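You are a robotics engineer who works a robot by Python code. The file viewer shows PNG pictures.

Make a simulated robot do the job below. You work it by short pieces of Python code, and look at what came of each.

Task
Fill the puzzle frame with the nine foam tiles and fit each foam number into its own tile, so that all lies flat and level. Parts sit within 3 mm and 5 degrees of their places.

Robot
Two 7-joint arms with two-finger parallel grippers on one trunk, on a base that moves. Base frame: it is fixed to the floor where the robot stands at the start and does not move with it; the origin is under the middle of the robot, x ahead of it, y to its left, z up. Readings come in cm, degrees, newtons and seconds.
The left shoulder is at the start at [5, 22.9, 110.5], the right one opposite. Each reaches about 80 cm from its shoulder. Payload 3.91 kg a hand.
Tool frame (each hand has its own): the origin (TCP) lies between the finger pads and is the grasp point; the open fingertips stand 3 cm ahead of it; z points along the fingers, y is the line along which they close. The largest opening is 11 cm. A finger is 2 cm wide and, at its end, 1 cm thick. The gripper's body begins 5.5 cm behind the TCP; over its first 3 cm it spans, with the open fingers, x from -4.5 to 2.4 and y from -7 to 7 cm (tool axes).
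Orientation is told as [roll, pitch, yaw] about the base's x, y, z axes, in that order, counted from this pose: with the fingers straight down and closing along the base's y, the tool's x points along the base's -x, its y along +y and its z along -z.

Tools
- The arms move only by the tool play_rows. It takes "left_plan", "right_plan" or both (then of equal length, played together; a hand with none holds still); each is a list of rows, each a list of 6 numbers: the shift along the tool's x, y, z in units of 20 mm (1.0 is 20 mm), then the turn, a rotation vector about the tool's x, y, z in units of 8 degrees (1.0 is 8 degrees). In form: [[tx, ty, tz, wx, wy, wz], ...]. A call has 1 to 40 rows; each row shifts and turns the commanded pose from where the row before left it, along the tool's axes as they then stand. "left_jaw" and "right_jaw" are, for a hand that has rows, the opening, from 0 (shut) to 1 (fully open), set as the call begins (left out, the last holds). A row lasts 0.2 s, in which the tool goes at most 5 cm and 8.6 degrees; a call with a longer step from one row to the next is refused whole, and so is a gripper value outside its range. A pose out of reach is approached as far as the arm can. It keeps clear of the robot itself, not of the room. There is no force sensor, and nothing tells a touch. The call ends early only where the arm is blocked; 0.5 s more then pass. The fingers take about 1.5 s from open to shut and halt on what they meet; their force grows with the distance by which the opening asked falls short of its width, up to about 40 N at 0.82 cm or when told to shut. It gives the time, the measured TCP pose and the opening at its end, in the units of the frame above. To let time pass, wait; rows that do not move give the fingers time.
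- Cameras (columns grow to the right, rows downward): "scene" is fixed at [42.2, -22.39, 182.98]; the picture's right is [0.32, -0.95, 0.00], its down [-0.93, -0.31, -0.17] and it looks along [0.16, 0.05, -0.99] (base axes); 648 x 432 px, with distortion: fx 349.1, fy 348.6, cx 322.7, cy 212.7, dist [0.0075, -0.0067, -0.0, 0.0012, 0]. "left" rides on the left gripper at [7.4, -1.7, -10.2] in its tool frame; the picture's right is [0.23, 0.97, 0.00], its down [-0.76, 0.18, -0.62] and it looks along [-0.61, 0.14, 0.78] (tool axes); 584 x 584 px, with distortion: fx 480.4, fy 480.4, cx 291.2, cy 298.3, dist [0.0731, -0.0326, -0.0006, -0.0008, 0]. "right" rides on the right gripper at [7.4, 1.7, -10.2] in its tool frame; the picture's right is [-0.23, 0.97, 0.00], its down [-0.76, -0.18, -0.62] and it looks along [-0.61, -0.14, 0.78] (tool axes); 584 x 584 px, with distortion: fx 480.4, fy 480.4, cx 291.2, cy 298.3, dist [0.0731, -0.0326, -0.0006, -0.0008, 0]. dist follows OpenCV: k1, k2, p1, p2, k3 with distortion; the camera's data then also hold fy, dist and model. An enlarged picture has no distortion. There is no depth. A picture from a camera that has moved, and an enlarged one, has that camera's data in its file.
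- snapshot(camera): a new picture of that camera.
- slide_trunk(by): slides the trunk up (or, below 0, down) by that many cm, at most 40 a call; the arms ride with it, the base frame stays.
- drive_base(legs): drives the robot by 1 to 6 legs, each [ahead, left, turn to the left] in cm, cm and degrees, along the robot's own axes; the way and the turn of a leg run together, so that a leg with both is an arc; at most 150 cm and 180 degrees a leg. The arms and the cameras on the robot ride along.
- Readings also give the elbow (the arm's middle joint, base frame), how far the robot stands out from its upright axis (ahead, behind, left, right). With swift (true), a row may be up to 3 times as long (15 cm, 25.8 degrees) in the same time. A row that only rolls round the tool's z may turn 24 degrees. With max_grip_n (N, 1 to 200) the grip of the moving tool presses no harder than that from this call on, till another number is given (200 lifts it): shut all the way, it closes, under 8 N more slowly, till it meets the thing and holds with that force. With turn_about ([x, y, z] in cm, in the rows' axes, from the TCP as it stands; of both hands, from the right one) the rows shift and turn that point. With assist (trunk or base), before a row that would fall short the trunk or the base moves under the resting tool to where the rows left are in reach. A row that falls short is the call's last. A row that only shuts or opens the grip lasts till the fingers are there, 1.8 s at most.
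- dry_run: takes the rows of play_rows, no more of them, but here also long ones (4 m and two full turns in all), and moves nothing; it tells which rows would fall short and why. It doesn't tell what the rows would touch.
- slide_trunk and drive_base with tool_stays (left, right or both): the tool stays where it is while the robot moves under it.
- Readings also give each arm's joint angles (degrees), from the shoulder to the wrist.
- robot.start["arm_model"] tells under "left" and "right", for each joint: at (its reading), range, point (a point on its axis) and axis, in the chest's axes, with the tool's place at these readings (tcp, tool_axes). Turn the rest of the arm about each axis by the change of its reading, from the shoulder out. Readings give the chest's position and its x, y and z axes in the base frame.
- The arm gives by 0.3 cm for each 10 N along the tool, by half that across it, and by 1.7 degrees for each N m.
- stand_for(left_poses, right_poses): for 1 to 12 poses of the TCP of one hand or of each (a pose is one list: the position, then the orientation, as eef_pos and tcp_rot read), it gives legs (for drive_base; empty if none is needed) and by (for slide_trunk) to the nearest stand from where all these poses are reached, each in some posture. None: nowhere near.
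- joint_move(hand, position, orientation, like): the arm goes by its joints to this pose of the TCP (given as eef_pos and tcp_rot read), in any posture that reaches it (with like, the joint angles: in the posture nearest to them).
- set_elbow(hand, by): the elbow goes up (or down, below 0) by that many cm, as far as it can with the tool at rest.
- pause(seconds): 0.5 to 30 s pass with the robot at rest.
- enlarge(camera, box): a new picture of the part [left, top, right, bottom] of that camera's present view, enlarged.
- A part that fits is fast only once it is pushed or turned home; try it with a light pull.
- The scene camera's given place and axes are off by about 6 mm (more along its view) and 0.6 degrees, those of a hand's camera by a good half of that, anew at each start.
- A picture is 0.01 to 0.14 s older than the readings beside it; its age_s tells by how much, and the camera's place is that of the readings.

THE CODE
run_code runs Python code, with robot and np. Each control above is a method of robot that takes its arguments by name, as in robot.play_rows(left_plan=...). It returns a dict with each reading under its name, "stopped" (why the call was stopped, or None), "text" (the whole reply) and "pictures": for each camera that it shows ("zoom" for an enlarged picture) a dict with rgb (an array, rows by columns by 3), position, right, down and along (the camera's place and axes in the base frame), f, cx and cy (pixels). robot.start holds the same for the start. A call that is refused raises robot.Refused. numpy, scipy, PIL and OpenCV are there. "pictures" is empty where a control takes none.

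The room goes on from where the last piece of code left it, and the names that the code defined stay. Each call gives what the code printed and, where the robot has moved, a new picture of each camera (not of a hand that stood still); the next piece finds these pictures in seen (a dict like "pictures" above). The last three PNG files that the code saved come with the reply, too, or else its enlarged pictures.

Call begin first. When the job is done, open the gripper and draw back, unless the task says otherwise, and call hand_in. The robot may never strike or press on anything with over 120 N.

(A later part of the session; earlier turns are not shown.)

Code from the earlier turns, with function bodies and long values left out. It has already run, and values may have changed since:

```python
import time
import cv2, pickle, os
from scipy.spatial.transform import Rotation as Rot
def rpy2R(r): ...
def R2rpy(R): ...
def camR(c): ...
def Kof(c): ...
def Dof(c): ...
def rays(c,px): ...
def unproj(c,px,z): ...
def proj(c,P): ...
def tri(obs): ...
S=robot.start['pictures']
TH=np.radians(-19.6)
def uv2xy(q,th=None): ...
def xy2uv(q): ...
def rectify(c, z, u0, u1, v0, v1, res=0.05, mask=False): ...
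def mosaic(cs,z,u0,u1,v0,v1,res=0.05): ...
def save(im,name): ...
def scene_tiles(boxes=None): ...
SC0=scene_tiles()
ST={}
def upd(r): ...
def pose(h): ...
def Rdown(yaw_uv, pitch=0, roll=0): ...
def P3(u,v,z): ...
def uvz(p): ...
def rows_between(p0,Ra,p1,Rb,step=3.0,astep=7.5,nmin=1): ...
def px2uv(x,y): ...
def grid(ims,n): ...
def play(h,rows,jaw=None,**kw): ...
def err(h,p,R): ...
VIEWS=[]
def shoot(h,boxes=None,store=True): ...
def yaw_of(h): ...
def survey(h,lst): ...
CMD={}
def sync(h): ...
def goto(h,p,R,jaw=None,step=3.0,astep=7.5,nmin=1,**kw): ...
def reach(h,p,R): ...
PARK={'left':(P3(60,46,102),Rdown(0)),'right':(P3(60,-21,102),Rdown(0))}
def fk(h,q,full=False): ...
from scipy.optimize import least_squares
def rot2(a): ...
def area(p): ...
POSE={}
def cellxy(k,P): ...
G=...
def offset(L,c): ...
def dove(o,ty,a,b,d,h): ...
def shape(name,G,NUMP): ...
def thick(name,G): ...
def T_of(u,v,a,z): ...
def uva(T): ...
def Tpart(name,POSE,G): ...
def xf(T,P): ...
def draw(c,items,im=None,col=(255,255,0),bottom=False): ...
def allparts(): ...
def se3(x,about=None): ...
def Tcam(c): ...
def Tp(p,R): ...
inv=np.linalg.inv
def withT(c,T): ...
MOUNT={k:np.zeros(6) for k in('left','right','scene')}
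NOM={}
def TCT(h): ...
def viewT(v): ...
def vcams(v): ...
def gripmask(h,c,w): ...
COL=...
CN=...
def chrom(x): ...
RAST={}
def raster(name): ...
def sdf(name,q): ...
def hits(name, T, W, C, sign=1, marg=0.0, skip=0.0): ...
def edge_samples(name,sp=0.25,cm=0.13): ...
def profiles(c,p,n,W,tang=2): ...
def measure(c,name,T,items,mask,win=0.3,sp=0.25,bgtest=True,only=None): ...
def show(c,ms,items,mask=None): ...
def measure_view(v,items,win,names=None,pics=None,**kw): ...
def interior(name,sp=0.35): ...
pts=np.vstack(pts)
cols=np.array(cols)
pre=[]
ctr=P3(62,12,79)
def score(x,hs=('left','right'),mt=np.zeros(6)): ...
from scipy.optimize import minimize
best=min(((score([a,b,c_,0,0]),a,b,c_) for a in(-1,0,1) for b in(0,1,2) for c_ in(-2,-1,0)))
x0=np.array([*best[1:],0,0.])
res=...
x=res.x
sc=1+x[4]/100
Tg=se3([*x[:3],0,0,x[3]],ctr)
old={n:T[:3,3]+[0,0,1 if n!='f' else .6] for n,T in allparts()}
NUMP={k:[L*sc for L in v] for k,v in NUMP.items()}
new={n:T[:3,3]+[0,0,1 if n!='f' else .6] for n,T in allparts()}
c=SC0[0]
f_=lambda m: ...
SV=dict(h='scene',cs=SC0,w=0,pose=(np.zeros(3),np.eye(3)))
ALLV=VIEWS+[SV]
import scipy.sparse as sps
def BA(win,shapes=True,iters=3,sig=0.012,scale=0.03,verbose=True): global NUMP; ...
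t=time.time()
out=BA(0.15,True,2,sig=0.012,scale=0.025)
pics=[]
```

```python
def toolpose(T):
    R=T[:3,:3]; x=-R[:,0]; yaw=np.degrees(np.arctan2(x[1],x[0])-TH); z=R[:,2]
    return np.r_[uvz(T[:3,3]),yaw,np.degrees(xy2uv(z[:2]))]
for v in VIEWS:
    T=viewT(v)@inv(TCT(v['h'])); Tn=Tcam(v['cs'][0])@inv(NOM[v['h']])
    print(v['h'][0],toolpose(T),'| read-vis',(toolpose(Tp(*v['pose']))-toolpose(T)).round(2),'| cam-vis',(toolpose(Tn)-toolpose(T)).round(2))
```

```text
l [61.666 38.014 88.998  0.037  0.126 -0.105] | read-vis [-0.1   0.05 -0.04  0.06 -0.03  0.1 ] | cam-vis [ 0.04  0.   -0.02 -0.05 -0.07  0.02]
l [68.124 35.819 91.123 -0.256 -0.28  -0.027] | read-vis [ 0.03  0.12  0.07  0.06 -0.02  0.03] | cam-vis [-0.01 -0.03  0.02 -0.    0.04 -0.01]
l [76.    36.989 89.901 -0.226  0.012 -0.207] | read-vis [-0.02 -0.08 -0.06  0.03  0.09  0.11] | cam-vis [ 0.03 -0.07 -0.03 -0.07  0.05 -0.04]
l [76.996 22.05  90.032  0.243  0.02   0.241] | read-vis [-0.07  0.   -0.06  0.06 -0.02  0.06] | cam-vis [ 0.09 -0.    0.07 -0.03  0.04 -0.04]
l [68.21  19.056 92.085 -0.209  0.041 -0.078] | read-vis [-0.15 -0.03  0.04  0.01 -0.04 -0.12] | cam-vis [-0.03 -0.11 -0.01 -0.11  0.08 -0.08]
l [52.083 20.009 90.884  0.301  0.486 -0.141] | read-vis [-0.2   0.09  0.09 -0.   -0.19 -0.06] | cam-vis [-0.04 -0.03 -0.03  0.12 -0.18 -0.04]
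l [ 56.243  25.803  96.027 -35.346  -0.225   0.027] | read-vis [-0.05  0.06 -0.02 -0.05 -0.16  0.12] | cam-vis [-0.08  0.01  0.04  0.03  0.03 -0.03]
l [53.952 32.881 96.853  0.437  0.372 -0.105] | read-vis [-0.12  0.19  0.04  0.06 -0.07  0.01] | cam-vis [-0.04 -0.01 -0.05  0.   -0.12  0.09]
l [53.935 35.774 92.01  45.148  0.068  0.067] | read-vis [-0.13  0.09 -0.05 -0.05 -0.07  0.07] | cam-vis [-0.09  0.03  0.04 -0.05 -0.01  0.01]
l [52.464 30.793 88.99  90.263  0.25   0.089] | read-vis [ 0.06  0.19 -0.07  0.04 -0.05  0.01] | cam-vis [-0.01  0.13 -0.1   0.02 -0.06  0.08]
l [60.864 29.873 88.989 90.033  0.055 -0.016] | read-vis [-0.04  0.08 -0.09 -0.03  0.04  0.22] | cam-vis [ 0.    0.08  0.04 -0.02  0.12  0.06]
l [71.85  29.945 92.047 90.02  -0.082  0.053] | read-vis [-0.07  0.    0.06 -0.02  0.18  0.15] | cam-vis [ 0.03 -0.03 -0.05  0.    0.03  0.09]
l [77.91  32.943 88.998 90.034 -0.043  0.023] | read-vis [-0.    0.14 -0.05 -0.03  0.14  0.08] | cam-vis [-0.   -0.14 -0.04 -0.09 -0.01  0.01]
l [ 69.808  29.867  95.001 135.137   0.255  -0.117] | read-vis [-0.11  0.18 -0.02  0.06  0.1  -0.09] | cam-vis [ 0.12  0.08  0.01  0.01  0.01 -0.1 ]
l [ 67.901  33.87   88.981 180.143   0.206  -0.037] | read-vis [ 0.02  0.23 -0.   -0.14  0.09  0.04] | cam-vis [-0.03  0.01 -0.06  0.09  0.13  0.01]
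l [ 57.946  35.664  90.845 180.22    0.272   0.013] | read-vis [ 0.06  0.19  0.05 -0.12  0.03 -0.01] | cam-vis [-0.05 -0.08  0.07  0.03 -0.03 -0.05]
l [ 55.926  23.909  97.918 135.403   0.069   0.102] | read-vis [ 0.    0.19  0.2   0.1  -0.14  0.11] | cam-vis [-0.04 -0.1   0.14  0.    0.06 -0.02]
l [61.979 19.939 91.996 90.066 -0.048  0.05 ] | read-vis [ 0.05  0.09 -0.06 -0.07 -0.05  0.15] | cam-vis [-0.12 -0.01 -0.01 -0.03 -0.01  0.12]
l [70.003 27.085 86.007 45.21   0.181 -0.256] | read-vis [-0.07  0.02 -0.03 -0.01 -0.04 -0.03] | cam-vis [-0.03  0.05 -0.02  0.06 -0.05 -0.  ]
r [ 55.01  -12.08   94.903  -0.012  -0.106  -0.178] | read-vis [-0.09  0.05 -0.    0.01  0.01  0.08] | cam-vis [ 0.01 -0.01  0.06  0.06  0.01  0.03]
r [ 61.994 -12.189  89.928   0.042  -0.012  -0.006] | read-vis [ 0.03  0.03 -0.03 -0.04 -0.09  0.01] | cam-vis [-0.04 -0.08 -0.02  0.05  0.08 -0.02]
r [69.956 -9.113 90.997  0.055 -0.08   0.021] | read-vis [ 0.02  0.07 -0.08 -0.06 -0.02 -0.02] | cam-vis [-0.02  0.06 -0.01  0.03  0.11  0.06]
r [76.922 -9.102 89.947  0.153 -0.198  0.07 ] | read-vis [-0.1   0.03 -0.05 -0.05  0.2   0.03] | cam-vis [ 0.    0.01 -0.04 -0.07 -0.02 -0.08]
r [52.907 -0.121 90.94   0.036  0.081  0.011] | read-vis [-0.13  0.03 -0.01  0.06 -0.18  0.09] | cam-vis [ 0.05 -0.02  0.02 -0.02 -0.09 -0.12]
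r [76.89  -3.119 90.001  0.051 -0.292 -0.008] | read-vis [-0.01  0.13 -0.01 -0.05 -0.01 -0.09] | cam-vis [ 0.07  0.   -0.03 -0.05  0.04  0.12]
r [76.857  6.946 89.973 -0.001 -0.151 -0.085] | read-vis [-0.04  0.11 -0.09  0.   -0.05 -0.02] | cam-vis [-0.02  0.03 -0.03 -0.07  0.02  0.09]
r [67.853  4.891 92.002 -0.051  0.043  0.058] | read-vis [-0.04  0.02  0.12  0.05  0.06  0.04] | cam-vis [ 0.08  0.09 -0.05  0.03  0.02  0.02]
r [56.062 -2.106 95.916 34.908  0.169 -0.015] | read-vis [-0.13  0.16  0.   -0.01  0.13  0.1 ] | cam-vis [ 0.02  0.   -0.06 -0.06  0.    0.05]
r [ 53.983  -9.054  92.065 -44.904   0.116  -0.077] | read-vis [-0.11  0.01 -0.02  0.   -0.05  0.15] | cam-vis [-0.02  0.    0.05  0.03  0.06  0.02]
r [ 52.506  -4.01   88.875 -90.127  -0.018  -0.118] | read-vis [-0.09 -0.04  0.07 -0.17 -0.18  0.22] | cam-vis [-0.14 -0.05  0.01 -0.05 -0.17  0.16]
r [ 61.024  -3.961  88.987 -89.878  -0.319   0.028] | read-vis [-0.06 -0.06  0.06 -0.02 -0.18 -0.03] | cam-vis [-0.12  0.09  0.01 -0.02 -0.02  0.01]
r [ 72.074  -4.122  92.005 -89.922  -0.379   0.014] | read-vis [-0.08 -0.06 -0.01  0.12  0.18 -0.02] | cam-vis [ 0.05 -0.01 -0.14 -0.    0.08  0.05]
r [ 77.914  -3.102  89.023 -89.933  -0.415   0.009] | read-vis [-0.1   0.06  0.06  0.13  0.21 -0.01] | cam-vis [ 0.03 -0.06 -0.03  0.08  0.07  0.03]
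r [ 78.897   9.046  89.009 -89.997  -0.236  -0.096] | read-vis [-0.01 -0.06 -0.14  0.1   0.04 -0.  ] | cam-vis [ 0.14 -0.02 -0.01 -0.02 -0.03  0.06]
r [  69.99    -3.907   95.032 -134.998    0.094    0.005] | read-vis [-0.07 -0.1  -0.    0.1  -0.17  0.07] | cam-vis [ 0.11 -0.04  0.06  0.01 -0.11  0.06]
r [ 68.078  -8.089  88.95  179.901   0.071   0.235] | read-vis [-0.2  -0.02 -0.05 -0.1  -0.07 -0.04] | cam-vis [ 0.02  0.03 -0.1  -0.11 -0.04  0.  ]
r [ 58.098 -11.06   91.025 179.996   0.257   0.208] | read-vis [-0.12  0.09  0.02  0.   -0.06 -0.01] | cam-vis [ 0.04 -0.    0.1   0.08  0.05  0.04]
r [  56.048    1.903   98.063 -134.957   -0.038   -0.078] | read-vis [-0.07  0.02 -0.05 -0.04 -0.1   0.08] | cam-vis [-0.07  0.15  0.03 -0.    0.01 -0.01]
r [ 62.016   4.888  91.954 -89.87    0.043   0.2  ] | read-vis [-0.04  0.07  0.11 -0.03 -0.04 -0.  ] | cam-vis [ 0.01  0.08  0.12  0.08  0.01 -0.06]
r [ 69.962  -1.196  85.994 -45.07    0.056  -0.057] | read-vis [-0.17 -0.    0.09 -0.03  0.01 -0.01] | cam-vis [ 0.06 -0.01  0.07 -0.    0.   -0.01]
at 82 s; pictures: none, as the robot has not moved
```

```python
W={n:T for n,T in allparts()}     # present poses of all parts
def ray_res(m,Tpart_,Tc):
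    V=m['V']; t=m['t']; a=xf(Tpart_,np.c_[V[m['I']],m['lev']*t]); b=xf(Tpart_,np.c_[V[m['J']],m['lev']*t])
    n=np.cross(b-a,m['d']@Tc[:3,:3].T); n/=np.linalg.norm(n,axis=1)[:,None]
    return np.sum((Tc[:3,3]-a)*n,1)
def gn(fun,n,ps,x0=None,iters=6,scale=0.02,sig=0.035):
    x=np.zeros(n) if x0 is None else x0.copy()
    for it in range(iters):
        r,wt=fun(x)
        if len(r)==0: return x,r,np.diag(ps**2)
        Jm=np.array([(fun(x+np.eye(n)[j]*1e-4)[0]-r)/1e-4 for j in range(n)]).T
        dx=np.zeros(n)
        for k in range(4):
            w=wt/(1+((r+Jm@dx)/scale)**2)/sig**2; Hh=Jm.T@(Jm*w[:,None])+np.diag(1/ps**2)
            dx=-np.linalg.solve(Hh,Jm.T@(w*r)+x/ps**2)
        x=x+dx
        if np.abs(dx).max()<1e-3: break
    return x,fun(x)[0],inv(Hh)
FLAT=np.array([.5,.5,1e-3,1e-3,1e-3,5.]); FREE=np.array([.5,.5,.3,3,3,5.]); NUDGE=np.array([.1,.1,1e-3,1e-3,1e-3,1.])
CAMP=np.array([.07,.07,.07,.08,.08,.08])
def wsig(m): return np.full(len(m['I']),0.4 if CN[m['name']]=='white' else 1.)
def refine(views,free={},wins=(0.35,0.18,0.1),use=None,occl=[],pics=None,commit=True,camp=CAMP,meas=None):
    names=list(free); T0={n:W[n].copy() for n in W}; nv=len(views)
    for v in views: v.setdefault('dx',np.zeros(6))
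    x=np.r_[np.concatenate([v['dx'] for v in views]),np.zeros(6*len(names))]
    ps=np.r_[np.concatenate([camp if v['h']!='scene' else np.full(6,1e-4) for v in views]),np.concatenate([free[n] for n in names]) if names else []]
    Tn=[Tcam(v['cs'][0])@se3(MOUNT[v['h']]) for v in views]
    def parts(x):
        d=dict(T0)
        for i,n in enumerate(names): d[n]=T0[n]@se3(x[6*nv+6*i:][:6])
        return d
    for wi,win in enumerate(wins):
        P=parts(x); MS=[]
        for i,v in enumerate(views):
            v['dx']=x[6*i:6*i+6].copy(); items=list(P.items())
            if v.get('held'): items=[(n,T) for n,T in items if n!=v['held'][0]]+[(v['held'][0],viewT(v)@inv(TCT(v['h']))@v['held'][1])]
            nm=[n for n in P if (use is None or n in use) and not(v.get('held') and n==v['held'][0])]
            for m in (meas or measure_view)(v,items,win,nm,pics if wi==len(wins)-1 else None):
                m['V']=np.vstack(shape(m['name'],G,NUMP)); m['t']=thick(m['name'],G); m['vi']=i; MS.append(m)
        if not MS: print('no edges'); return None
        wt=np.concatenate([wsig(m)*m.get('w',1) for m in MS])
        def fun(x):
            P=parts(x); Tc=[se3(x[6*i:6*i+6],v['pose'][0])@Tn[i] for i,v in enumerate(views)]
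            return np.concatenate([ray_res(m,P[m['name']],Tc[m['vi']]) for m in MS]),wt
        x,r,Cv=gn(fun,len(x),ps,x,scale=max(0.02,win/5))
    for i,v in enumerate(views): v['dx']=x[6*i:6*i+6].copy(); v['sd']=np.sqrt(np.diag(Cv))[6*i:6*i+6]
    P=parts(x); st={}; o=0
    for m in MS: st.setdefault(m['name'],[]).append(r[o:o+len(m['I'])]); o+=len(m['I'])
    st={n:(len(np.concatenate(a)),round(float(np.mean(np.abs(np.concatenate(a))<0.03)),2)) for n,a in st.items()}
    if commit:
        for n in names: W[n]=P[n]
    return dict(P=P,st=st,sd={n:np.sqrt(np.diag(Cv))[6*nv+6*i:][:6] for i,n in enumerate(names)},d={n:x[6*nv+6*i:][:6] for i,n in enumerate(names)})
def vtool(v): return viewT(v)@inv(TCT(v['h']))
def jaw(h,w,n=1,**kw): return play(h,[[0,0,0,0,0,0]]*n,min(1,max(0,w/11)),**kw)
goto('left',P3(68,21,92),Rdown(0))
goto('left',P3(69,20,85),Rdown(0))
FV={}
for w in(8,3,0):
    r=jaw('left',w,2); print(w,ST['left_width'],ST['time_s']); FV[w]=shoot('left',[[100,80,500,480]] if w==8 else [[190,130,390,330]],False)
FV[11]=VIEWS[0]
ims=[]
for w in(8,3,0):
    c=FV[w]['cs'][0]; ct=withT(c,TCT('left')); im=c['rgb'].copy(); im=np.clip(im*1.6,0,255).astype(np.uint8)
    for s in(1,-1):
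        q=proj(ct,[(1,s*FV[w]['w']/2,3),(-1,s*FV[w]['w']/2,3),(-1,s*FV[w]['w']/2,1),(1,s*FV[w]['w']/2,1)])
        cv2.polylines(im,[np.round(q*16).astype(np.int32)],True,(255,255,0),1,cv2.LINE_AA,4)
    ims.append(im)
save(grid(ims,3),'fing.png')
```

```text
8 7.99 86.5
3 3.01 87.7
0 0.01 88.7
at 89 s; pictures: scene, left, fing.png
```

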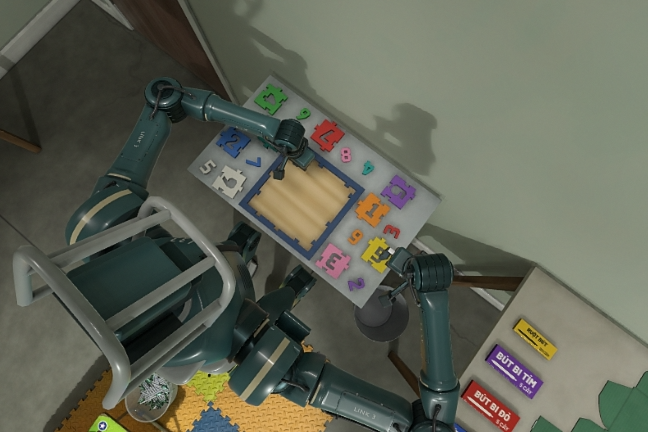

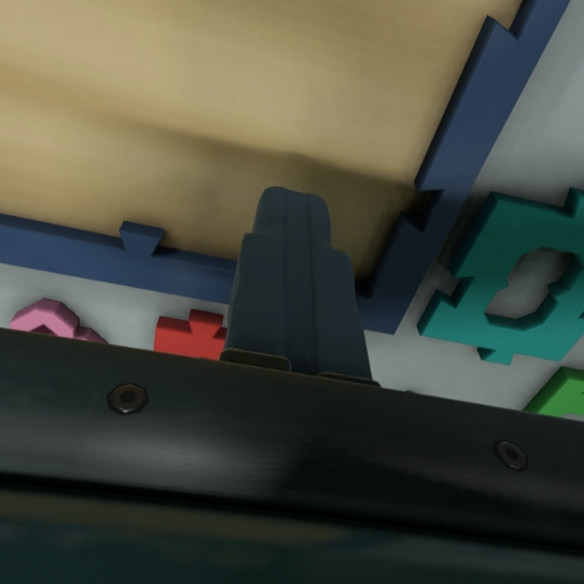

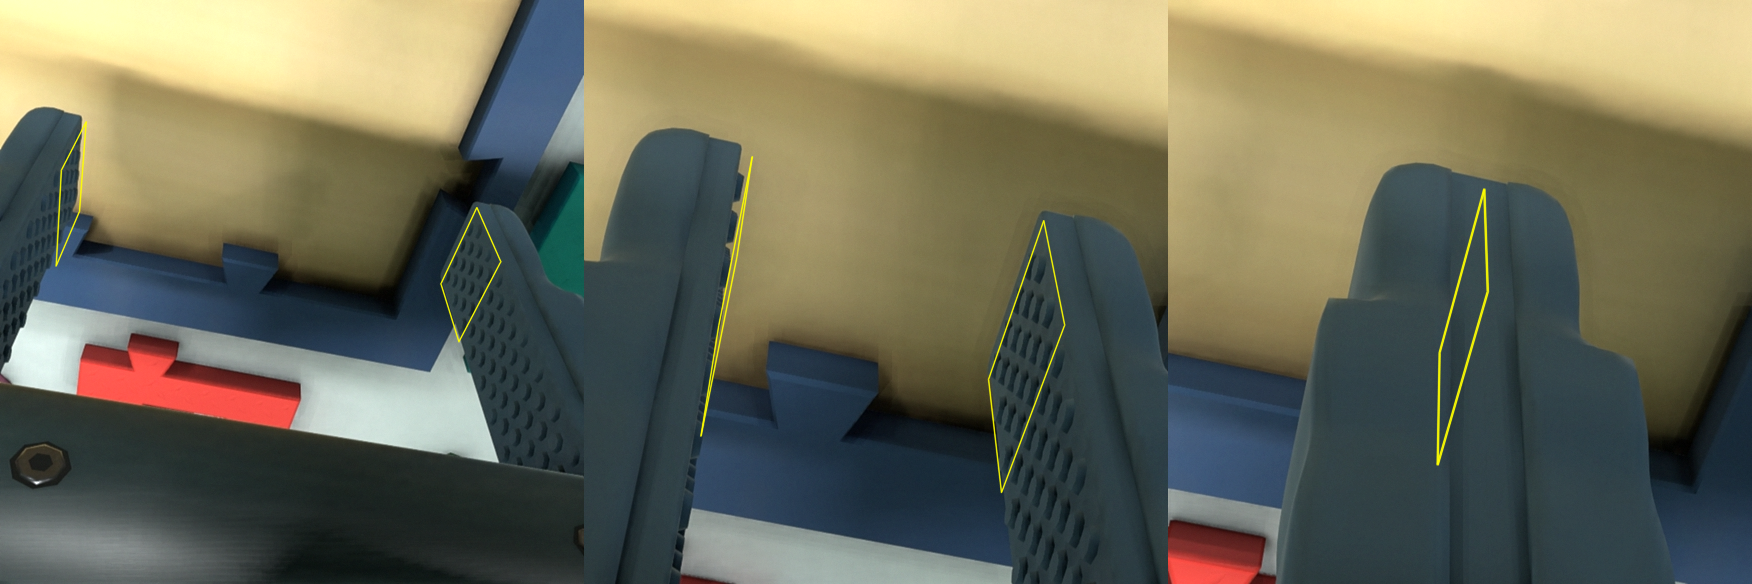

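```python
NEAR={'left':[[20,40,300,320],[290,70,584,364]],'right':[[0,70,294,364],[284,40,564,320]]}
def look(h,free={},boxes=None,held=None,**kw):
    v=shoot(h,boxes or NEAR[h],False); v['held']=held; o=refine([v],free,**kw); v['o']=o; v['T']=vtool(v); return v
def touchtest(h,u,v_,zs):
    for z in zs:
        goto(h,P3(u,v_,z),Rdown(0),step=1.0,nmin=2); v=look(h)
        print(round(z,2),toolpose(v['T']),'read',uvz(v['pose'][0]),v['sd'][:3],v['o']['st'],ST['chest position'][2])
touchtest('left',70.5,21,[81,80.4,80.2,80.0,79.85,79.7,79.55,79.4,79.25,80.5])
```

```text
81 [70.479 20.983 81.054  0.124  0.091 -0.187] read [70.489 21.151 80.79 ] [0.017 0.011 0.021] {'f': (75, 0.93), 't8': (61, 1.0)} 110.39
80.4 [70.459 21.013 80.426  0.155  0.139 -0.043] read [70.537 21.136 80.31 ] [0.017 0.01  0.021] {'f': (73, 0.97), 't8': (51, 0.96)} 110.39
80.2 [70.549 20.969 80.154  0.183  0.152 -0.075] read [70.615 21.005 80.18 ] [0.019 0.011 0.021] {'f': (69, 0.97), 't8': (48, 1.0)} 110.39
80.0 [70.54  20.978 79.946  0.157  0.134 -0.096] read [70.48  20.968 79.87 ] [0.018 0.011 0.021] {'f': (68, 0.96), 't8': (42, 0.98)} 110.39
79.85 [70.538 20.971 79.935  0.154  0.141 -0.109] read [70.484 20.958 79.85 ] [0.018 0.011 0.021] {'f': (67, 0.93), 't8': (42, 1.0)} 110.39
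79.7 [70.536 20.973 79.935  0.155  0.14  -0.12 ] read [70.484 20.958 79.85 ] [0.019 0.011 0.023] {'f': (67, 0.94), 't8': (42, 1.0)} 110.39
79.55 [70.539 20.974 79.937  0.142  0.169 -0.14 ] read [70.48  20.968 79.85 ] [0.019 0.011 0.021] {'f': (70, 0.99), 't8': (41, 0.98)} 110.39
79.4 [70.531 20.968 79.947  0.16   0.204 -0.187] read [70.48  20.968 79.85 ] [0.018 0.011 0.021] {'f': (67, 1.0), 't8': (42, 0.98)} 110.43
79.25 [70.548 20.972 79.934  0.172  0.113 -0.138] read [70.484 20.958 79.85 ] [0.018 0.011 0.021] {'f': (67, 0.99), 't8': (41, 0.93)} 110.44
80.5 [70.499 20.971 80.57   0.126  0.165 -0.139] read [70.513 21.085 80.38 ] [0.018 0.011 0.022] {'f': (74, 0.99), 't8': (53, 0.98)} 110.44
at 96 s; pictures: scene, left, 250_zoom.png, 252_zoom.png, 253_zoom.png
```

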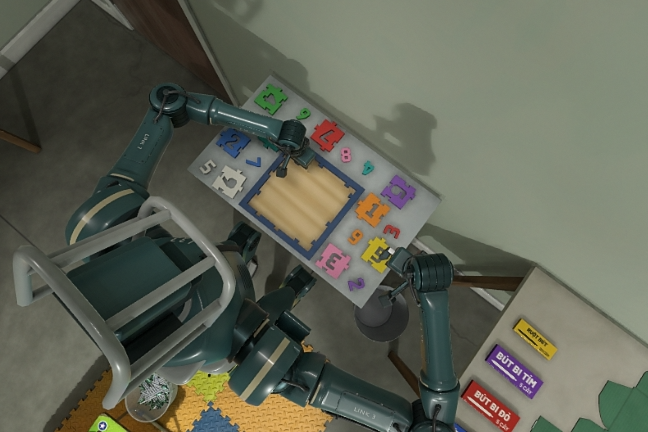

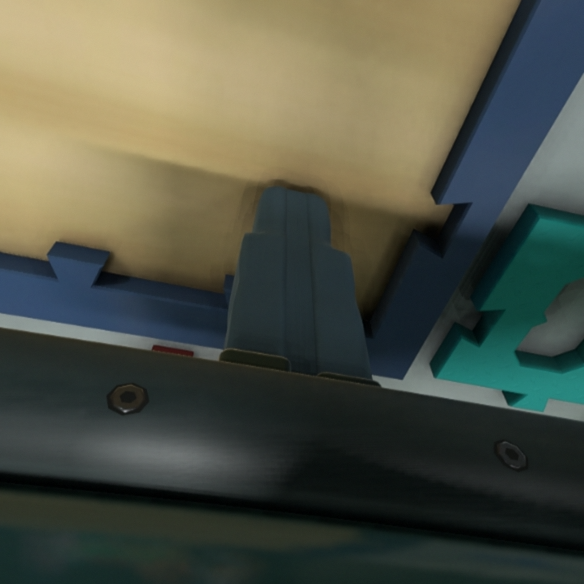

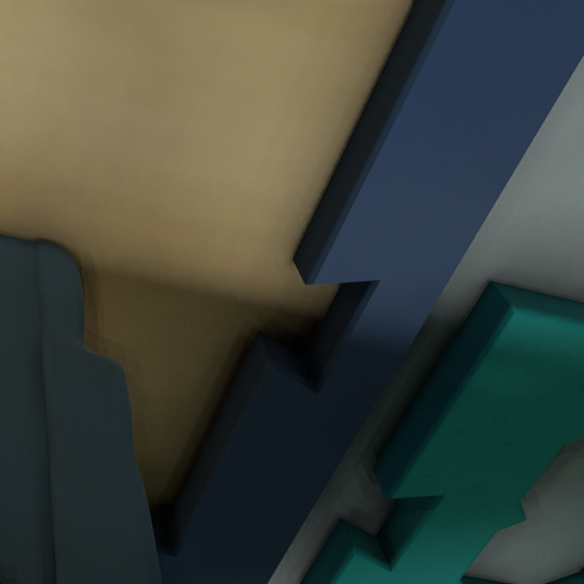

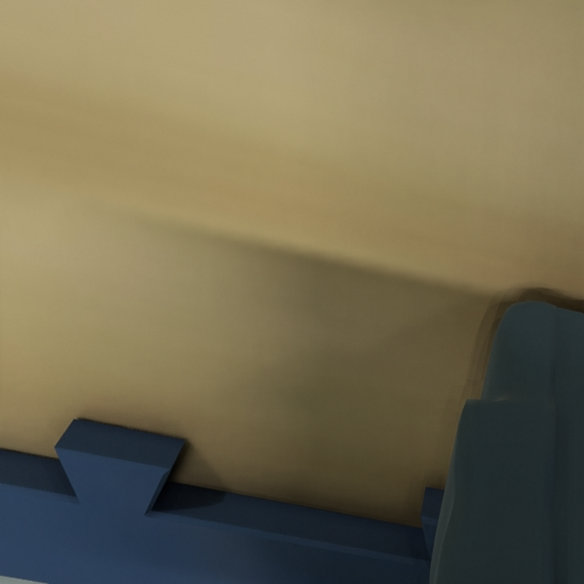

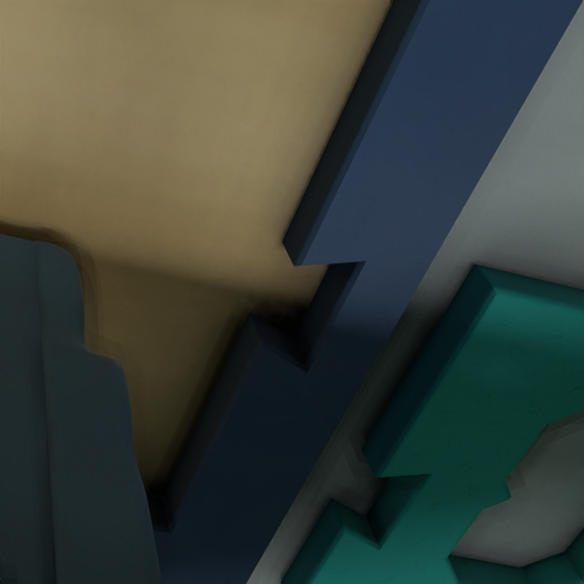

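```python
goto('left',P3(70.5,21,84),Rdown(0)); goto('left',P3(79.3,26.3,84),Rdown(0))
touchtest('left',79.3,26.3,[80.5,79.3,78.95,78.75,78.6,80.5])
goto('left',P3(76,28,90),Rdown(0)); goto('left',*PARK['left'],jaw=1)
goto('right',P3(70.5,5,90),Rdown(0),jaw=0)
touchtest('right',70.5,5,[84,81,80.3,80.0,79.8,79.6,79.45,81])
goto('right',P3(70.5,5,88),Rdown(0))
```

```text
80.5 [79.268 26.329 80.428  0.147  0.11  -0.008] read [79.355 26.452 80.4  ] [0.006 0.008 0.011] {'t7': (80, 0.94), 'f': (38, 1.0), 't4': (18, 1.0), 't8': (46, 1.0)} 110.38
79.3 [79.266 26.331 79.283  0.141  0.19   0.01 ] read [79.139 26.344 79.17 ] [0.007 0.007 0.012] {'t7': (62, 1.0), 'f': (37, 1.0), 't4': (6, 1.0), 't8': (46, 1.0)} 110.38
78.95 [79.28  26.339 79.027  0.144  0.16  -0.017] read [79.272 26.444 78.99 ] [0.007 0.007 0.013] {'t7': (56, 1.0), 'f': (37, 1.0), 't4': (5, 1.0), 't8': (45, 1.0)} 110.38
78.75 [79.28  26.337 79.027  0.141  0.166 -0.001] read [79.272 26.444 78.99 ] [0.007 0.007 0.013] {'t7': (54, 1.0), 'f': (37, 1.0), 't4': (5, 1.0), 't8': (45, 1.0)} 110.39
78.6 [79.282 26.338 79.025  0.137  0.131  0.002] read [79.272 26.444 78.99 ] [0.007 0.007 0.013] {'t7': (56, 1.0), 'f': (36, 1.0), 't4': (4, 1.0), 't8': (46, 1.0)} 110.55
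80.5 [79.244 26.323 80.415  0.145  0.192 -0.047] read [79.238 26.421 80.38 ] [0.006 0.008 0.011] {'t7': (77, 0.99), 'f': (38, 1.0), 't4': (16, 1.0), 't8': (42, 1.0)} 110.52
84 [70.343  4.789 83.958  0.029  0.058 -0.013] read [70.31  4.9  83.79] [0.012 0.01  0.014] {'t6': (15, 1.0), 't1': (86, 0.94), 'f': (96, 0.94), 'n8': (6, 1.0), 't7': (7, 1.0)} 110.76
81 [70.398  4.682 80.936 -0.058  0.187 -0.094] read [70.337  4.824 80.97 ] [0.018 0.022 0.029] {'t1': (44, 0.91), 'f': (69, 0.94)} 110.76
80.3 [70.428  4.782 80.327  0.069  0.164  0.075] read [70.297  4.937 80.29 ] [0.016 0.022 0.029] {'t1': (39, 0.95), 'f': (60, 1.0)} 110.76
80.0 [70.422  4.797 79.996  0.021  0.118  0.086] read [70.418  4.895 79.98 ] [0.016 0.022 0.029] {'t1': (41, 0.95), 'f': (57, 0.98)} 110.76
79.8 [70.376  4.743 79.932 -0.006  0.227  0.063] read [70.361  4.758 79.87 ] [0.017 0.023 0.029] {'t1': (36, 0.97), 'f': (59, 1.0)} 110.77
79.6 [70.38   4.743 79.929 -0.023  0.182  0.047] read [70.37   4.762 79.86 ] [0.017 0.023 0.03 ] {'t1': (35, 0.97), 'f': (60, 1.0)} 110.77
79.45 [70.387  4.74  79.925 -0.023  0.138  0.047] read [70.37   4.762 79.86 ] [0.018 0.023 0.03 ] {'t1': (36, 0.97), 'f': (61, 1.0)} 110.77
81 [70.355  4.726 80.996 -0.027  0.072 -0.018] read [70.39   4.854 80.92 ] [0.016 0.021 0.029] {'t1': (44, 0.91), 'f': (68, 0.87)} 110.76
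at 116 s; pictures: scene, right, left, 298_zoom.png, 300_zoom.png, 301_zoom.png
```

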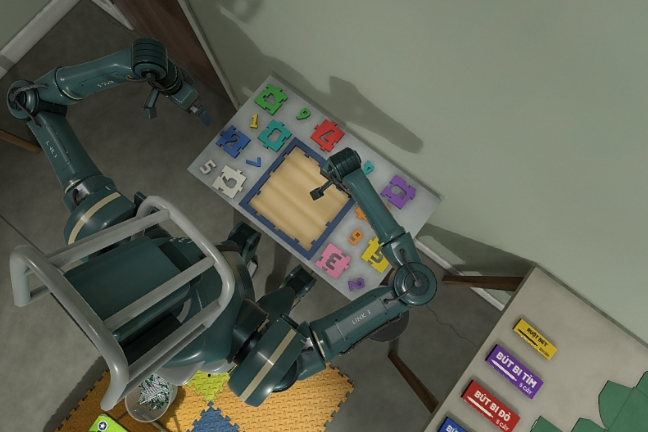

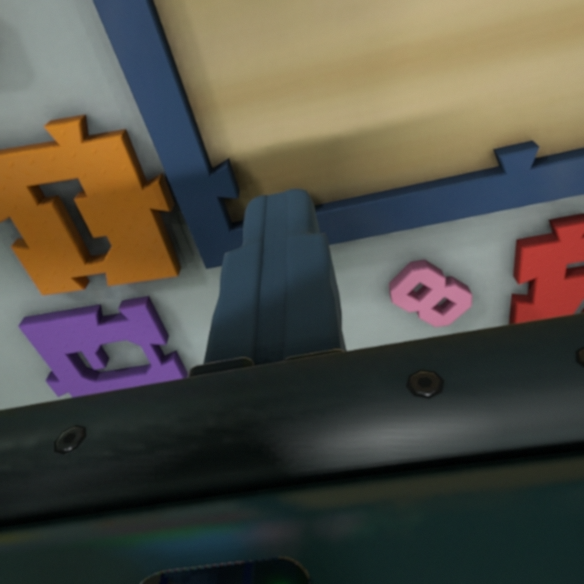

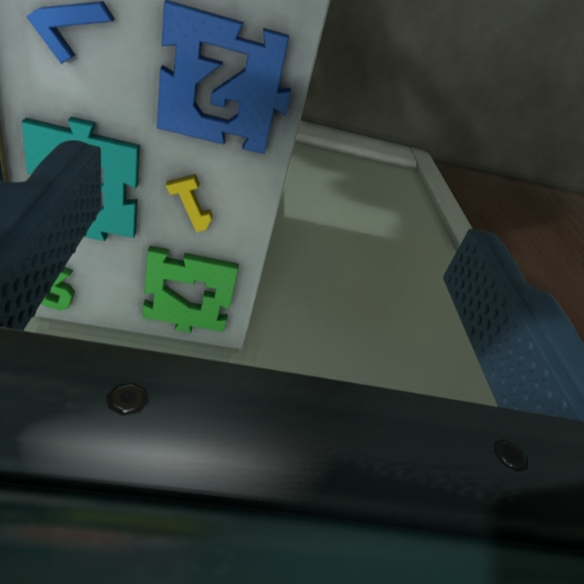

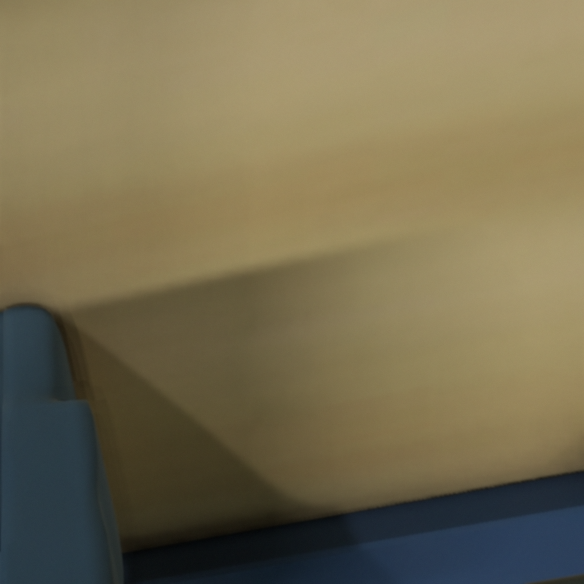

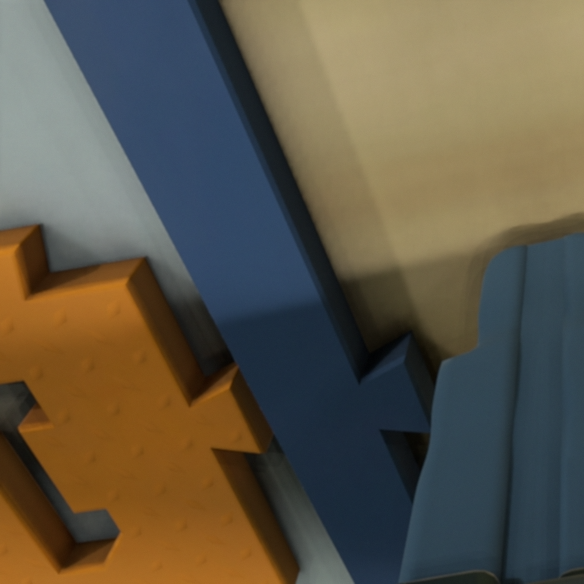

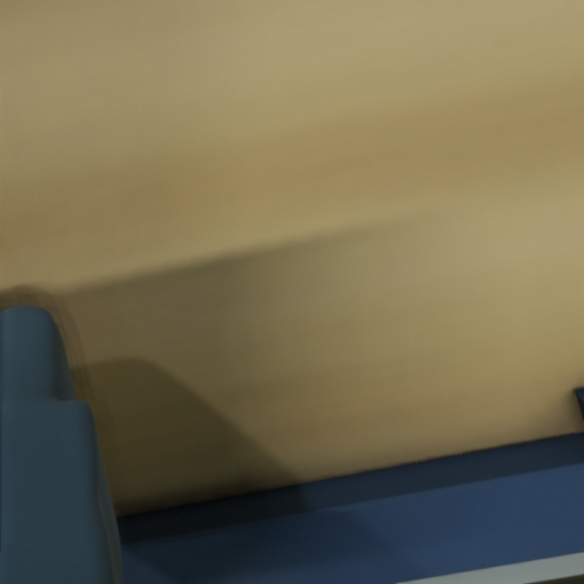

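```python
TIP={'left':79.027-G['z0'],'right':79.927-0.908-G['z0']}; ZB=G['z0']+0.905
c=S['right']; print('wall foot',[uvz(p) for p in unproj(c,[(2,143),(250,177)],0)])
cs=withT(S['scene'],Tcam(S['scene'])@se3(MOUNT['scene'])); print('table',[uvz(p) for p in unproj(cs,[(188,169),(272,75),(441,200),(362,308)],G['z0'])])
print('wall foot scene',[uvz(p) for p in unproj(cs,[(450,271),(505,311)],0)])
def ik(h,p,R,q0=None):
    cp=np.array(ST['chest position']); cA=np.array(ST['chest axes']).T
    pl=cA.T@(p-cp); Rl=cA.T@R
    def f(q):
        a,b=fk(h,q); return np.r_[a-pl,Rot.from_matrix(b@Rl.T).as_rotvec()*30,(q[0]-86)*0.01]
    return least_squares(f,q0 if q0 is not None else [86,40,-92,110,-95,85,-110]).x
def q7base(h,p): return ik(h,p,Rdown(0))
def slotT(k):
    T=W['f'].copy(); T[:3,3]=xf(T,np.r_[cellxy(k,G['P']),0][None])[0]; T[2,3]=ZB; return T
def outline(name,sp=0.03):
    L=shape(name,G,NUMP)[0]; return np.vstack([np.linspace(a,b,max(2,int(np.linalg.norm(b-a)/sp))) for a,b in zip(L,np.roll(L,-1,0))])
def grasp_geom(name,ang,off,hw=1.0):
    # closing direction at angle ang in the part's frame; off along the fingers' width
    q=outline(name)@rot2(ang); k=np.abs(q[:,1]-off)<hw; q=q[k]
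    a,b=q[:,0].min(),q[:,0].max(); ca=q[q[:,0]<a+0.03,1]; cb=q[q[:,0]>b-0.03,1]
    return dict(w=b-a,c=rot2(ang)@[(a+b)/2,off],ang=ang,ov=min(ca.max(),cb.max())-max(ca.min(),cb.min()),sa=np.ptp(ca),sb=np.ptp(cb),ca=(ca.min(),ca.max()),cb=(cb.min(),cb.max()))
def clearance(name,g,gap=0.3,T=None):
    T=W[name] if T is None else T
    pts=np.array([[s*(g['w']/2+gap+a),b] for s in(1,-1) for a in np.linspace(0,1.2,7) for b in np.linspace(-1.05,1.05,9)])@rot2(g['ang']).T+g['c']
    Wp=xf(T,np.c_[pts,np.zeros(len(pts))])
    return min((float(np.min(np.where(np.abs(xf(inv(T2),Wp)[:,:2]).max(1)<(14.9 if n=='f' else 5.4),sdf(n,xf(inv(T2),Wp)),9))),n) for n,T2 in W.items() if n!=name and (n=='f' or T2[2,3]<G['z0']+.4))
for k in range(1,10):
    n='t%d'%k; ph=uva(W[n])[3]; print(n,uva(W[n]),'slot',uva(slotT(k))[:2])
    for h in('left','right'):
        if (h=='left')==(uva(W[n])[1]>13):
            qa=q7base(h,W[n][:3,3]+[0,0,3.7]);qb=q7base(h,slotT(k)[:3,3]+[0,0,3.7]); print('  ',h,qa.round(),qb.round())
    for ang in(0,90):
        o=[]
        for off in np.arange(-1.6,1.61,0.4):
            g=grasp_geom(n,ang,off); g2=grasp_geom(n,ang,off,1.25)
            if g2['w']-g['w']<0.02 and g['ov']>0.6: cl=clearance(n,g); o.append('%.1f:w%.1f ov%.1f cl%.1f%s'%(off,g['w'],g['ov'],cl[0],cl[1]))
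        print('   ang',ang,' | '.join(o))
```

```text
wall foot [array([ 89.282, -87.357,   0.   ]), array([ 90.701, -26.534,   0.   ])]
table [array([47.289, 47.477, 75.773]), array([88.9  , 47.118, 75.773]), array([ 88.566, -21.615,  75.773]), array([ 47.142, -21.912,  75.773])]
wall foot scene [array([ 89.165, -57.449,   0.   ]), array([ 89.78 , -90.567,   0.   ])]
t1 [72.776 -6.636 75.773 -3.08   0.   ] slot [70.319 21.007]
   right [  86.   39. -107.   91.  -94.   71. -127.] [  86.   -4. -107.   68.  -87.   73. -108.]
   ang 0 -1.6:w8.8 ov1.0 cl-0.8f | -1.2:w8.8 ov1.0 cl-0.8f | -0.8:w8.8 ov1.0 cl-0.8f | -0.4:w8.8 ov0.7 cl-0.7f | -0.0:w8.8 ov1.0 cl-0.7f | 1.6:w7.9 ov1.9 cl0.3f
   ang 90 -1.6:w7.9 ov1.1 cl0.2t6 | -1.2:w7.9 ov0.7 cl0.2t6 | -0.8:w7.9 ov2.0 cl0.2t6 | 0.4:w8.8 ov0.6 cl0.1t6 | 0.8:w8.8 ov1.0 cl0.1t6 | 1.2:w8.8 ov1.4 cl0.1t6 | 1.6:w8.8 ov1.7 cl0.1t6
t2 [63.074 41.852 75.773 -0.037  0.   ] slot [70.308 13.024]
   left [  86.   64. -109.  114. -101.   70. -128.] [  86.   11. -106.   82.  -92.   73. -108.]
   ang 0 -0.8:w8.8 ov1.0 cl1.6n7 | -0.4:w8.8 ov0.7 cl1.7n7 | -0.0:w8.8 ov1.0 cl1.9n7 | 0.4:w8.8 ov1.0 cl2.1n7 | 0.8:w8.8 ov1.0 cl2.4n7 | 1.2:w8.8 ov0.6 cl2.7n7
   ang 90 -1.6:w7.9 ov2.0 cl1.7n1 | -1.2:w7.9 ov2.0 cl1.7n1 | -0.8:w7.9 ov2.0 cl1.7n1 | -0.4:w7.9 ov2.0 cl1.7n1 | -0.0:w7.9 ov1.9 cl1.7n1 | 0.4:w7.9 ov1.5 cl1.7n1 | 0.8:w7.9 ov1.1 cl1.8n1 | 1.2:w7.9 ov0.7 cl2.0n1 | 1.6:w7.9 ov2.0 cl2.3n1
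t3 [  52.825   -6.598   75.773 -177.112    0.   ] slot [70.297  5.042]
   right [  86.   56. -116.  135. -113.   72.  -96.] [  86.   24. -105.   92.  -94.   73. -111.]
   ang 0 -1.6:w8.8 ov1.0 cl0.1f | -1.2:w8.8 ov1.4 cl0.1f | -0.8:w8.8 ov1.7 cl0.2f | -0.4:w8.8 ov1.4 cl0.2f | -0.0:w8.8 ov1.0 cl0.2f | 0.4:w8.8 ov0.6 cl0.2f | 1.6:w7.9 ov2.0 cl0.3f
   ang 90 -1.6:w7.9 ov1.1 cl2.5n6 | -1.2:w7.9 ov0.7 cl2.4n6 | -0.8:w7.9 ov2.0 cl2.3n6 | -0.4:w7.9 ov0.7 cl2.2n6 | -0.0:w7.9 ov1.1 cl2.2n6 | 0.4:w7.9 ov1.1 cl2.1n6 | 0.8:w7.9 ov1.1 cl2.0n6 | 1.2:w7.9 ov0.7 cl2.1n6 | 1.6:w7.9 ov2.0 cl2.0n6
t4 [ 81.756  41.684  75.773 -90.613   0.   ] slot [62.337 21.018]
   left [  86.   35. -108.   61.  -83.   70. -155.] [  86.   29. -107.  110. -100.   74.  -97.]
   ang 0 -1.2:w8.8 ov0.6 cl1.3n1 | -0.8:w8.8 ov1.0 cl1.3n1 | -0.4:w8.8 ov1.4 cl1.3n1 | -0.0:w8.8 ov1.7 cl1.3n1 | 0.4:w8.8 ov1.4 cl1.3n1 | 0.8:w8.8 ov1.0 cl1.3n1 | 1.2:w8.8 ov0.6 cl1.3n1
   ang 90 -1.6:w7.9 ov2.0 cl5.0n9 | -1.2:w7.9 ov2.0 cl4.9n9 | -0.8:w7.9 ov2.0 cl4.9n9 | -0.4:w7.9 ov2.0 cl4.9n9 | -0.0:w7.9 ov1.9 cl4.9n9 | 0.4:w7.9 ov1.5 cl4.9n9 | 0.8:w7.9 ov1.1 cl4.9n9 | 1.2:w7.9 ov0.7 cl9.0f | 1.6:w7.9 ov2.0 cl9.0f
t5 [ 62.789 -16.405  75.773  -0.093   0.   ] slot [62.326 13.035]
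   right [  86.   65. -109.  114. -101.   70. -128.] [  86.   14. -106.  101.  -97.   74.  -92.]
   ang 0 -1.6:w7.9 ov2.0 cl2.0n6 | 0.4:w9.7 ov0.6 cl0.8n6 | 0.8:w9.7 ov0.9 cl0.9n6 | 1.2:w9.7 ov0.9 cl0.8n6 | 1.6:w9.7 ov0.9 cl0.9n6
   ang 90 -1.6:w7.9 ov2.0 cl1.7n3 | -1.2:w7.9 ov2.0 cl1.7n3 | -0.8:w7.9 ov1.9 cl1.7n3 | 0.8:w8.8 ov1.0 cl0.4n3 | 1.2:w8.8 ov0.7 cl0.2n3 | 1.6:w8.8 ov1.0 cl0.1n3
t6 [ 82.279  -9.497  75.773 -91.123   0.   ] slot [62.315  5.053]
   right [  86.   28. -108.   61.  -83.   71. -148.] [  86.   29. -107.  110. -100.   74.  -97.]
   ang 0 -1.6:w7.9 ov2.0 cl0.2t1 | -1.2:w7.9 ov0.7 cl0.2t1 | -0.8:w7.9 ov1.1 cl0.2t1 | -0.4:w7.9 ov1.1 cl0.2t1 | -0.0:w7.9 ov1.1 cl0.2t1 | 0.4:w7.9 ov0.7 cl0.2t1 | 0.8:w7.9 ov2.0 cl0.3t1 | 1.2:w7.9 ov0.7 cl0.3t1 | 1.6:w7.9 ov1.1 cl0.3t1
   ang 90 -1.6:w7.9 ov1.9 cl9.0f | -1.2:w7.9 ov1.5 cl9.0f | -0.8:w7.9 ov1.1 cl9.0f | 0.4:w8.8 ov0.6 cl9.0f | 0.8:w8.8 ov1.0 cl9.0f | 1.2:w8.8 ov1.4 cl9.0f | 1.6:w8.8 ov1.7 cl9.0f
t7 [ 83.335  19.356  75.773 179.206   0.   ] slot [54.355 21.029]
   left [  86.    3. -113.   44.  -75.   71. -141.] [  86.   30. -110.  125. -106.   74.  -82.]
   ang 0 -1.2:w8.8 ov0.6 cl1.2n8 | -0.8:w8.8 ov1.0 cl1.0n8 | -0.4:w8.8 ov1.0 cl1.0n8 | -0.0:w8.8 ov1.0 cl1.0n8 | 0.4:w8.8 ov0.7 cl1.0n8 | 0.8:w8.8 ov1.0 cl1.0n8
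   ang 90 -1.6:w8.8 ov1.0 cl9.0f | -1.2:w8.8 ov1.4 cl9.0f | -0.8:w8.8 ov1.7 cl9.0f | 1.6:w8.8 ov1.7 cl0.7f
t8 [72.825 32.664 75.773 -0.078  0.   ] slot [54.344 13.046]
   left [  86.   39. -107.   91.  -94.   71. -127.] [  86.   14. -109.  116. -102.   74.  -76.]
   ang 0 -1.6:w7.9 ov1.9 cl0.2f | -1.2:w7.9 ov1.5 cl0.2f | -0.8:w7.9 ov1.1 cl0.2f | -0.4:w7.9 ov0.7 cl0.2f | -0.0:w7.9 ov1.1 cl0.2f | 0.8:w7.9 ov1.1 cl0.2f | 1.2:w7.9 ov0.7 cl0.2f | 1.6:w7.9 ov1.1 cl0.2f
   ang 90 -0.4:w9.7 ov0.6 cl2.2n7 | -0.0:w9.7 ov0.9 cl2.1n7 | 0.4:w9.7 ov0.9 cl2.2n7 | 0.8:w9.7 ov0.9 cl2.3n7 | 1.2:w9.7 ov0.6 cl2.4n7
t9 [ 52.165  34.166  75.773 -83.231   0.   ] slot [54.333  5.064]
   left [  86.   60. -116.  137. -114.   72.  -99.] [  86.   -1. -108.  102.  -98.   74.  -75.]
   ang 0 -1.6:w7.9 ov1.1 cl2.9n7 | -0.4:w8.8 ov0.6 cl1.6n7 | -0.0:w8.8 ov1.0 cl1.6n7 | 0.4:w8.8 ov1.4 cl1.6n7 | 0.8:w8.8 ov1.7 cl1.6n7 | 1.2:w8.8 ov1.4 cl1.6n7 | 1.6:w8.8 ov1.0 cl1.6n7
   ang 90 -1.2:w8.8 ov0.6 cl0.6f | -0.8:w8.8 ov1.0 cl0.6f | -0.4:w8.8 ov1.0 cl0.7f | -0.0:w8.8 ov1.0 cl0.7f | 0.4:w8.8 ov0.7 cl0.8f | 0.8:w8.8 ov1.0 cl0.8f
at 116 s; pictures: none, as the robot has not moved
```

```python
BIAS={'left':np.zeros(6),'right':np.zeros(6)}   # command minus true
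def diff(Ta,Tb): return np.r_[Ta[:3,3]-Tb[:3,3],np.degrees(Rot.from_matrix(Ta[:3,:3]@Tb[:3,:3].T).as_rotvec())]
def add(T,x): T=T.copy(); T[:3,3]+=x[:3]; T[:3,:3]=Rot.from_rotvec(np.radians(x[3:])).as_matrix()@T[:3,:3]; return T
def duv(x): return np.r_[xy2uv(x[:2]),x[2],xy2uv(x[3:5]),x[5]]
def goT(h,T,**kw): T=add(T,BIAS[h]); return goto(h,T[:3,3],T[:3,:3],**kw)
def up(T,dz): T=T.copy(); T[2,3]+=dz; return T
YAW={'left':0.,'right':0.}
def cmdyaw(h):
    x=-CMD[h][1][:,0]; y=np.degrees(np.arctan2(x[1],x[0])-TH)
    lo=-70 if h=='left' else -290
    return (y-lo)%360+lo
def travel(h,T,ztr=87,jaw=None,check=True,step=3.0,astep=8):
    # lift, carry level (yaw through the wrist's free range), lower
    T=add(T,BIAS[h]); p0,Ra=CMD[h]; y0=cmdyaw(h); x=-T[:3,0]; lo=-70 if h=='left' else -290
    y1=(np.degrees(np.arctan2(x[1],x[0])-TH)-lo)%360+lo
    z=max(ztr,T[2,3]); way=[]
    if p0[2]<z-0.01: way.append((np.r_[p0[:2],z],Ra))
    pa=way[-1][0] if way else p0; pb=np.r_[T[:2,3],z]; n=int(abs(y1-y0)//80)+1
    for i in range(1,n+1):
        way.append((pa+(pb-pa)*i/n,T[:3,:3] if i==n else Rdown(y0+(y1-y0)*i/n)))
    if T[2,3]<z-0.01: way.append((T[:3,3],T[:3,:3]))
    segs=[];a=(p0,Ra)
    for b in way: segs.append(rows_between(*a,*b,step,astep)); a=b
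    if check:
        a=(p0,Ra); rr=[]
        for b in way: rr+=rows_between(*a,*b,6,24); a=b
        t=robot.dry_run(**{h+'_plan':rr})['text']
        if not t.startswith('every row'): raise RuntimeError(t)
    for b in way:
        r=goto(h,*b,jaw=jaw,step=step,astep=astep)
        if r['stopped']: raise RuntimeError('stopped '+str(r['stopped']))
    return r
def graspT(h,name,g,psi,tipz):
    T=W[name]; ph=uva(T)[3]; y=ph+g['ang']; y+=180*np.round((psi-y)/180)
    p=xf(T,np.r_[g['c'],0][None])[0]; p[2]=T[2,3]+tipz+TIP[h]
    return Tp(p,Rdown(y))
def servo(h,getT,tol=0.03,atol=0.2,n=6,gain=1.0,ztol=0.05,**kw):
    for i in range(n):
        v=look(h,**kw); T=getT(); e=diff(T,v['T']); d=duv(e)
        print('  err',d,'sd',v['sd'][:3].round(3),v['o']['st'] if i==0 else '')
        BIAS[h]=diff(Tp(*CMD[h]),v['T'])
        if np.abs(d[:2]).max()<tol and abs(d[2])<ztol and abs(d[5])<atol and np.abs(d[3:5]).max()<0.35: break
        if i==n-1: print('  not converged'); break
        Tc=add(Tp(*CMD[h]),gain*e); goto(h,Tc[:3,3],Tc[:3,:3],step=1,nmin=1)
    return v
h='right';name='t3'; g=grasp_geom(name,90,-0.8); print(g)
Tg=graspT(h,name,g,-90,0.5)
travel(h,up(Tg,2.0),jaw=(g['w']+1.2)/11)
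pics=[]
v=servo(h,lambda:up(graspT(h,name,g,-90,0.5),2.0),tol=0.012,atol=0.1,n=7,free={name:NUDGE},pics=pics)
print(uva(W[name]),ST['right_joint angles']); save(grid(pics[-2:],2),'ov.png')
```

```text
{'w': np.float64(7.89188555364476), 'c': array([ 0.8, -0. ]), 'ang': 90, 'ov': np.float64(1.9600799762306012), 'sa': np.float64(1.962446844109759), 'sb': np.float64(1.9760474100906764), 'ca': (np.float64(-1.7721555033469547), np.float64(0.19029134076280427)), 'cb': (np.float64(-1.78812293720703), np.float64(0.18792447288364653))}
  err [-0.064  0.135  0.019  0.127  0.27  -0.243] sd [0.02  0.02  0.015] {'n2': (6, 0.83), 't3': (184, 0.8), 'n6': (5, 1.0), 't5': (3, 1.0)}
  err [-0.001  0.091  0.006 -0.251 -0.035  0.292] sd [0.02  0.024 0.015] 
  err [ 0.082 -0.063 -0.008 -0.031 -0.518 -0.181] sd [0.025 0.025 0.016] 
  err [-0.033 -0.056 -0.006  0.172  0.175  0.188] sd [0.022 0.019 0.016] 
  err [ 0.061  0.018 -0.019  0.134  0.206 -0.128] sd [0.021 0.021 0.015] 
  err [ 0.029  0.05  -0.015 -0.246 -0.109  0.304] sd [0.025 0.022 0.015] 
  err [-0.036 -0.054 -0.004  0.127  0.129 -0.186] sd [0.02  0.019 0.015] 
  not converged
[  52.835   -6.6     75.773 -177.1      0.   ] [78.2, 56.7, -100.9, 137.3, -110.1, 81.1, -10.1]
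at 123 s; pictures: scene, right, ov.png
```

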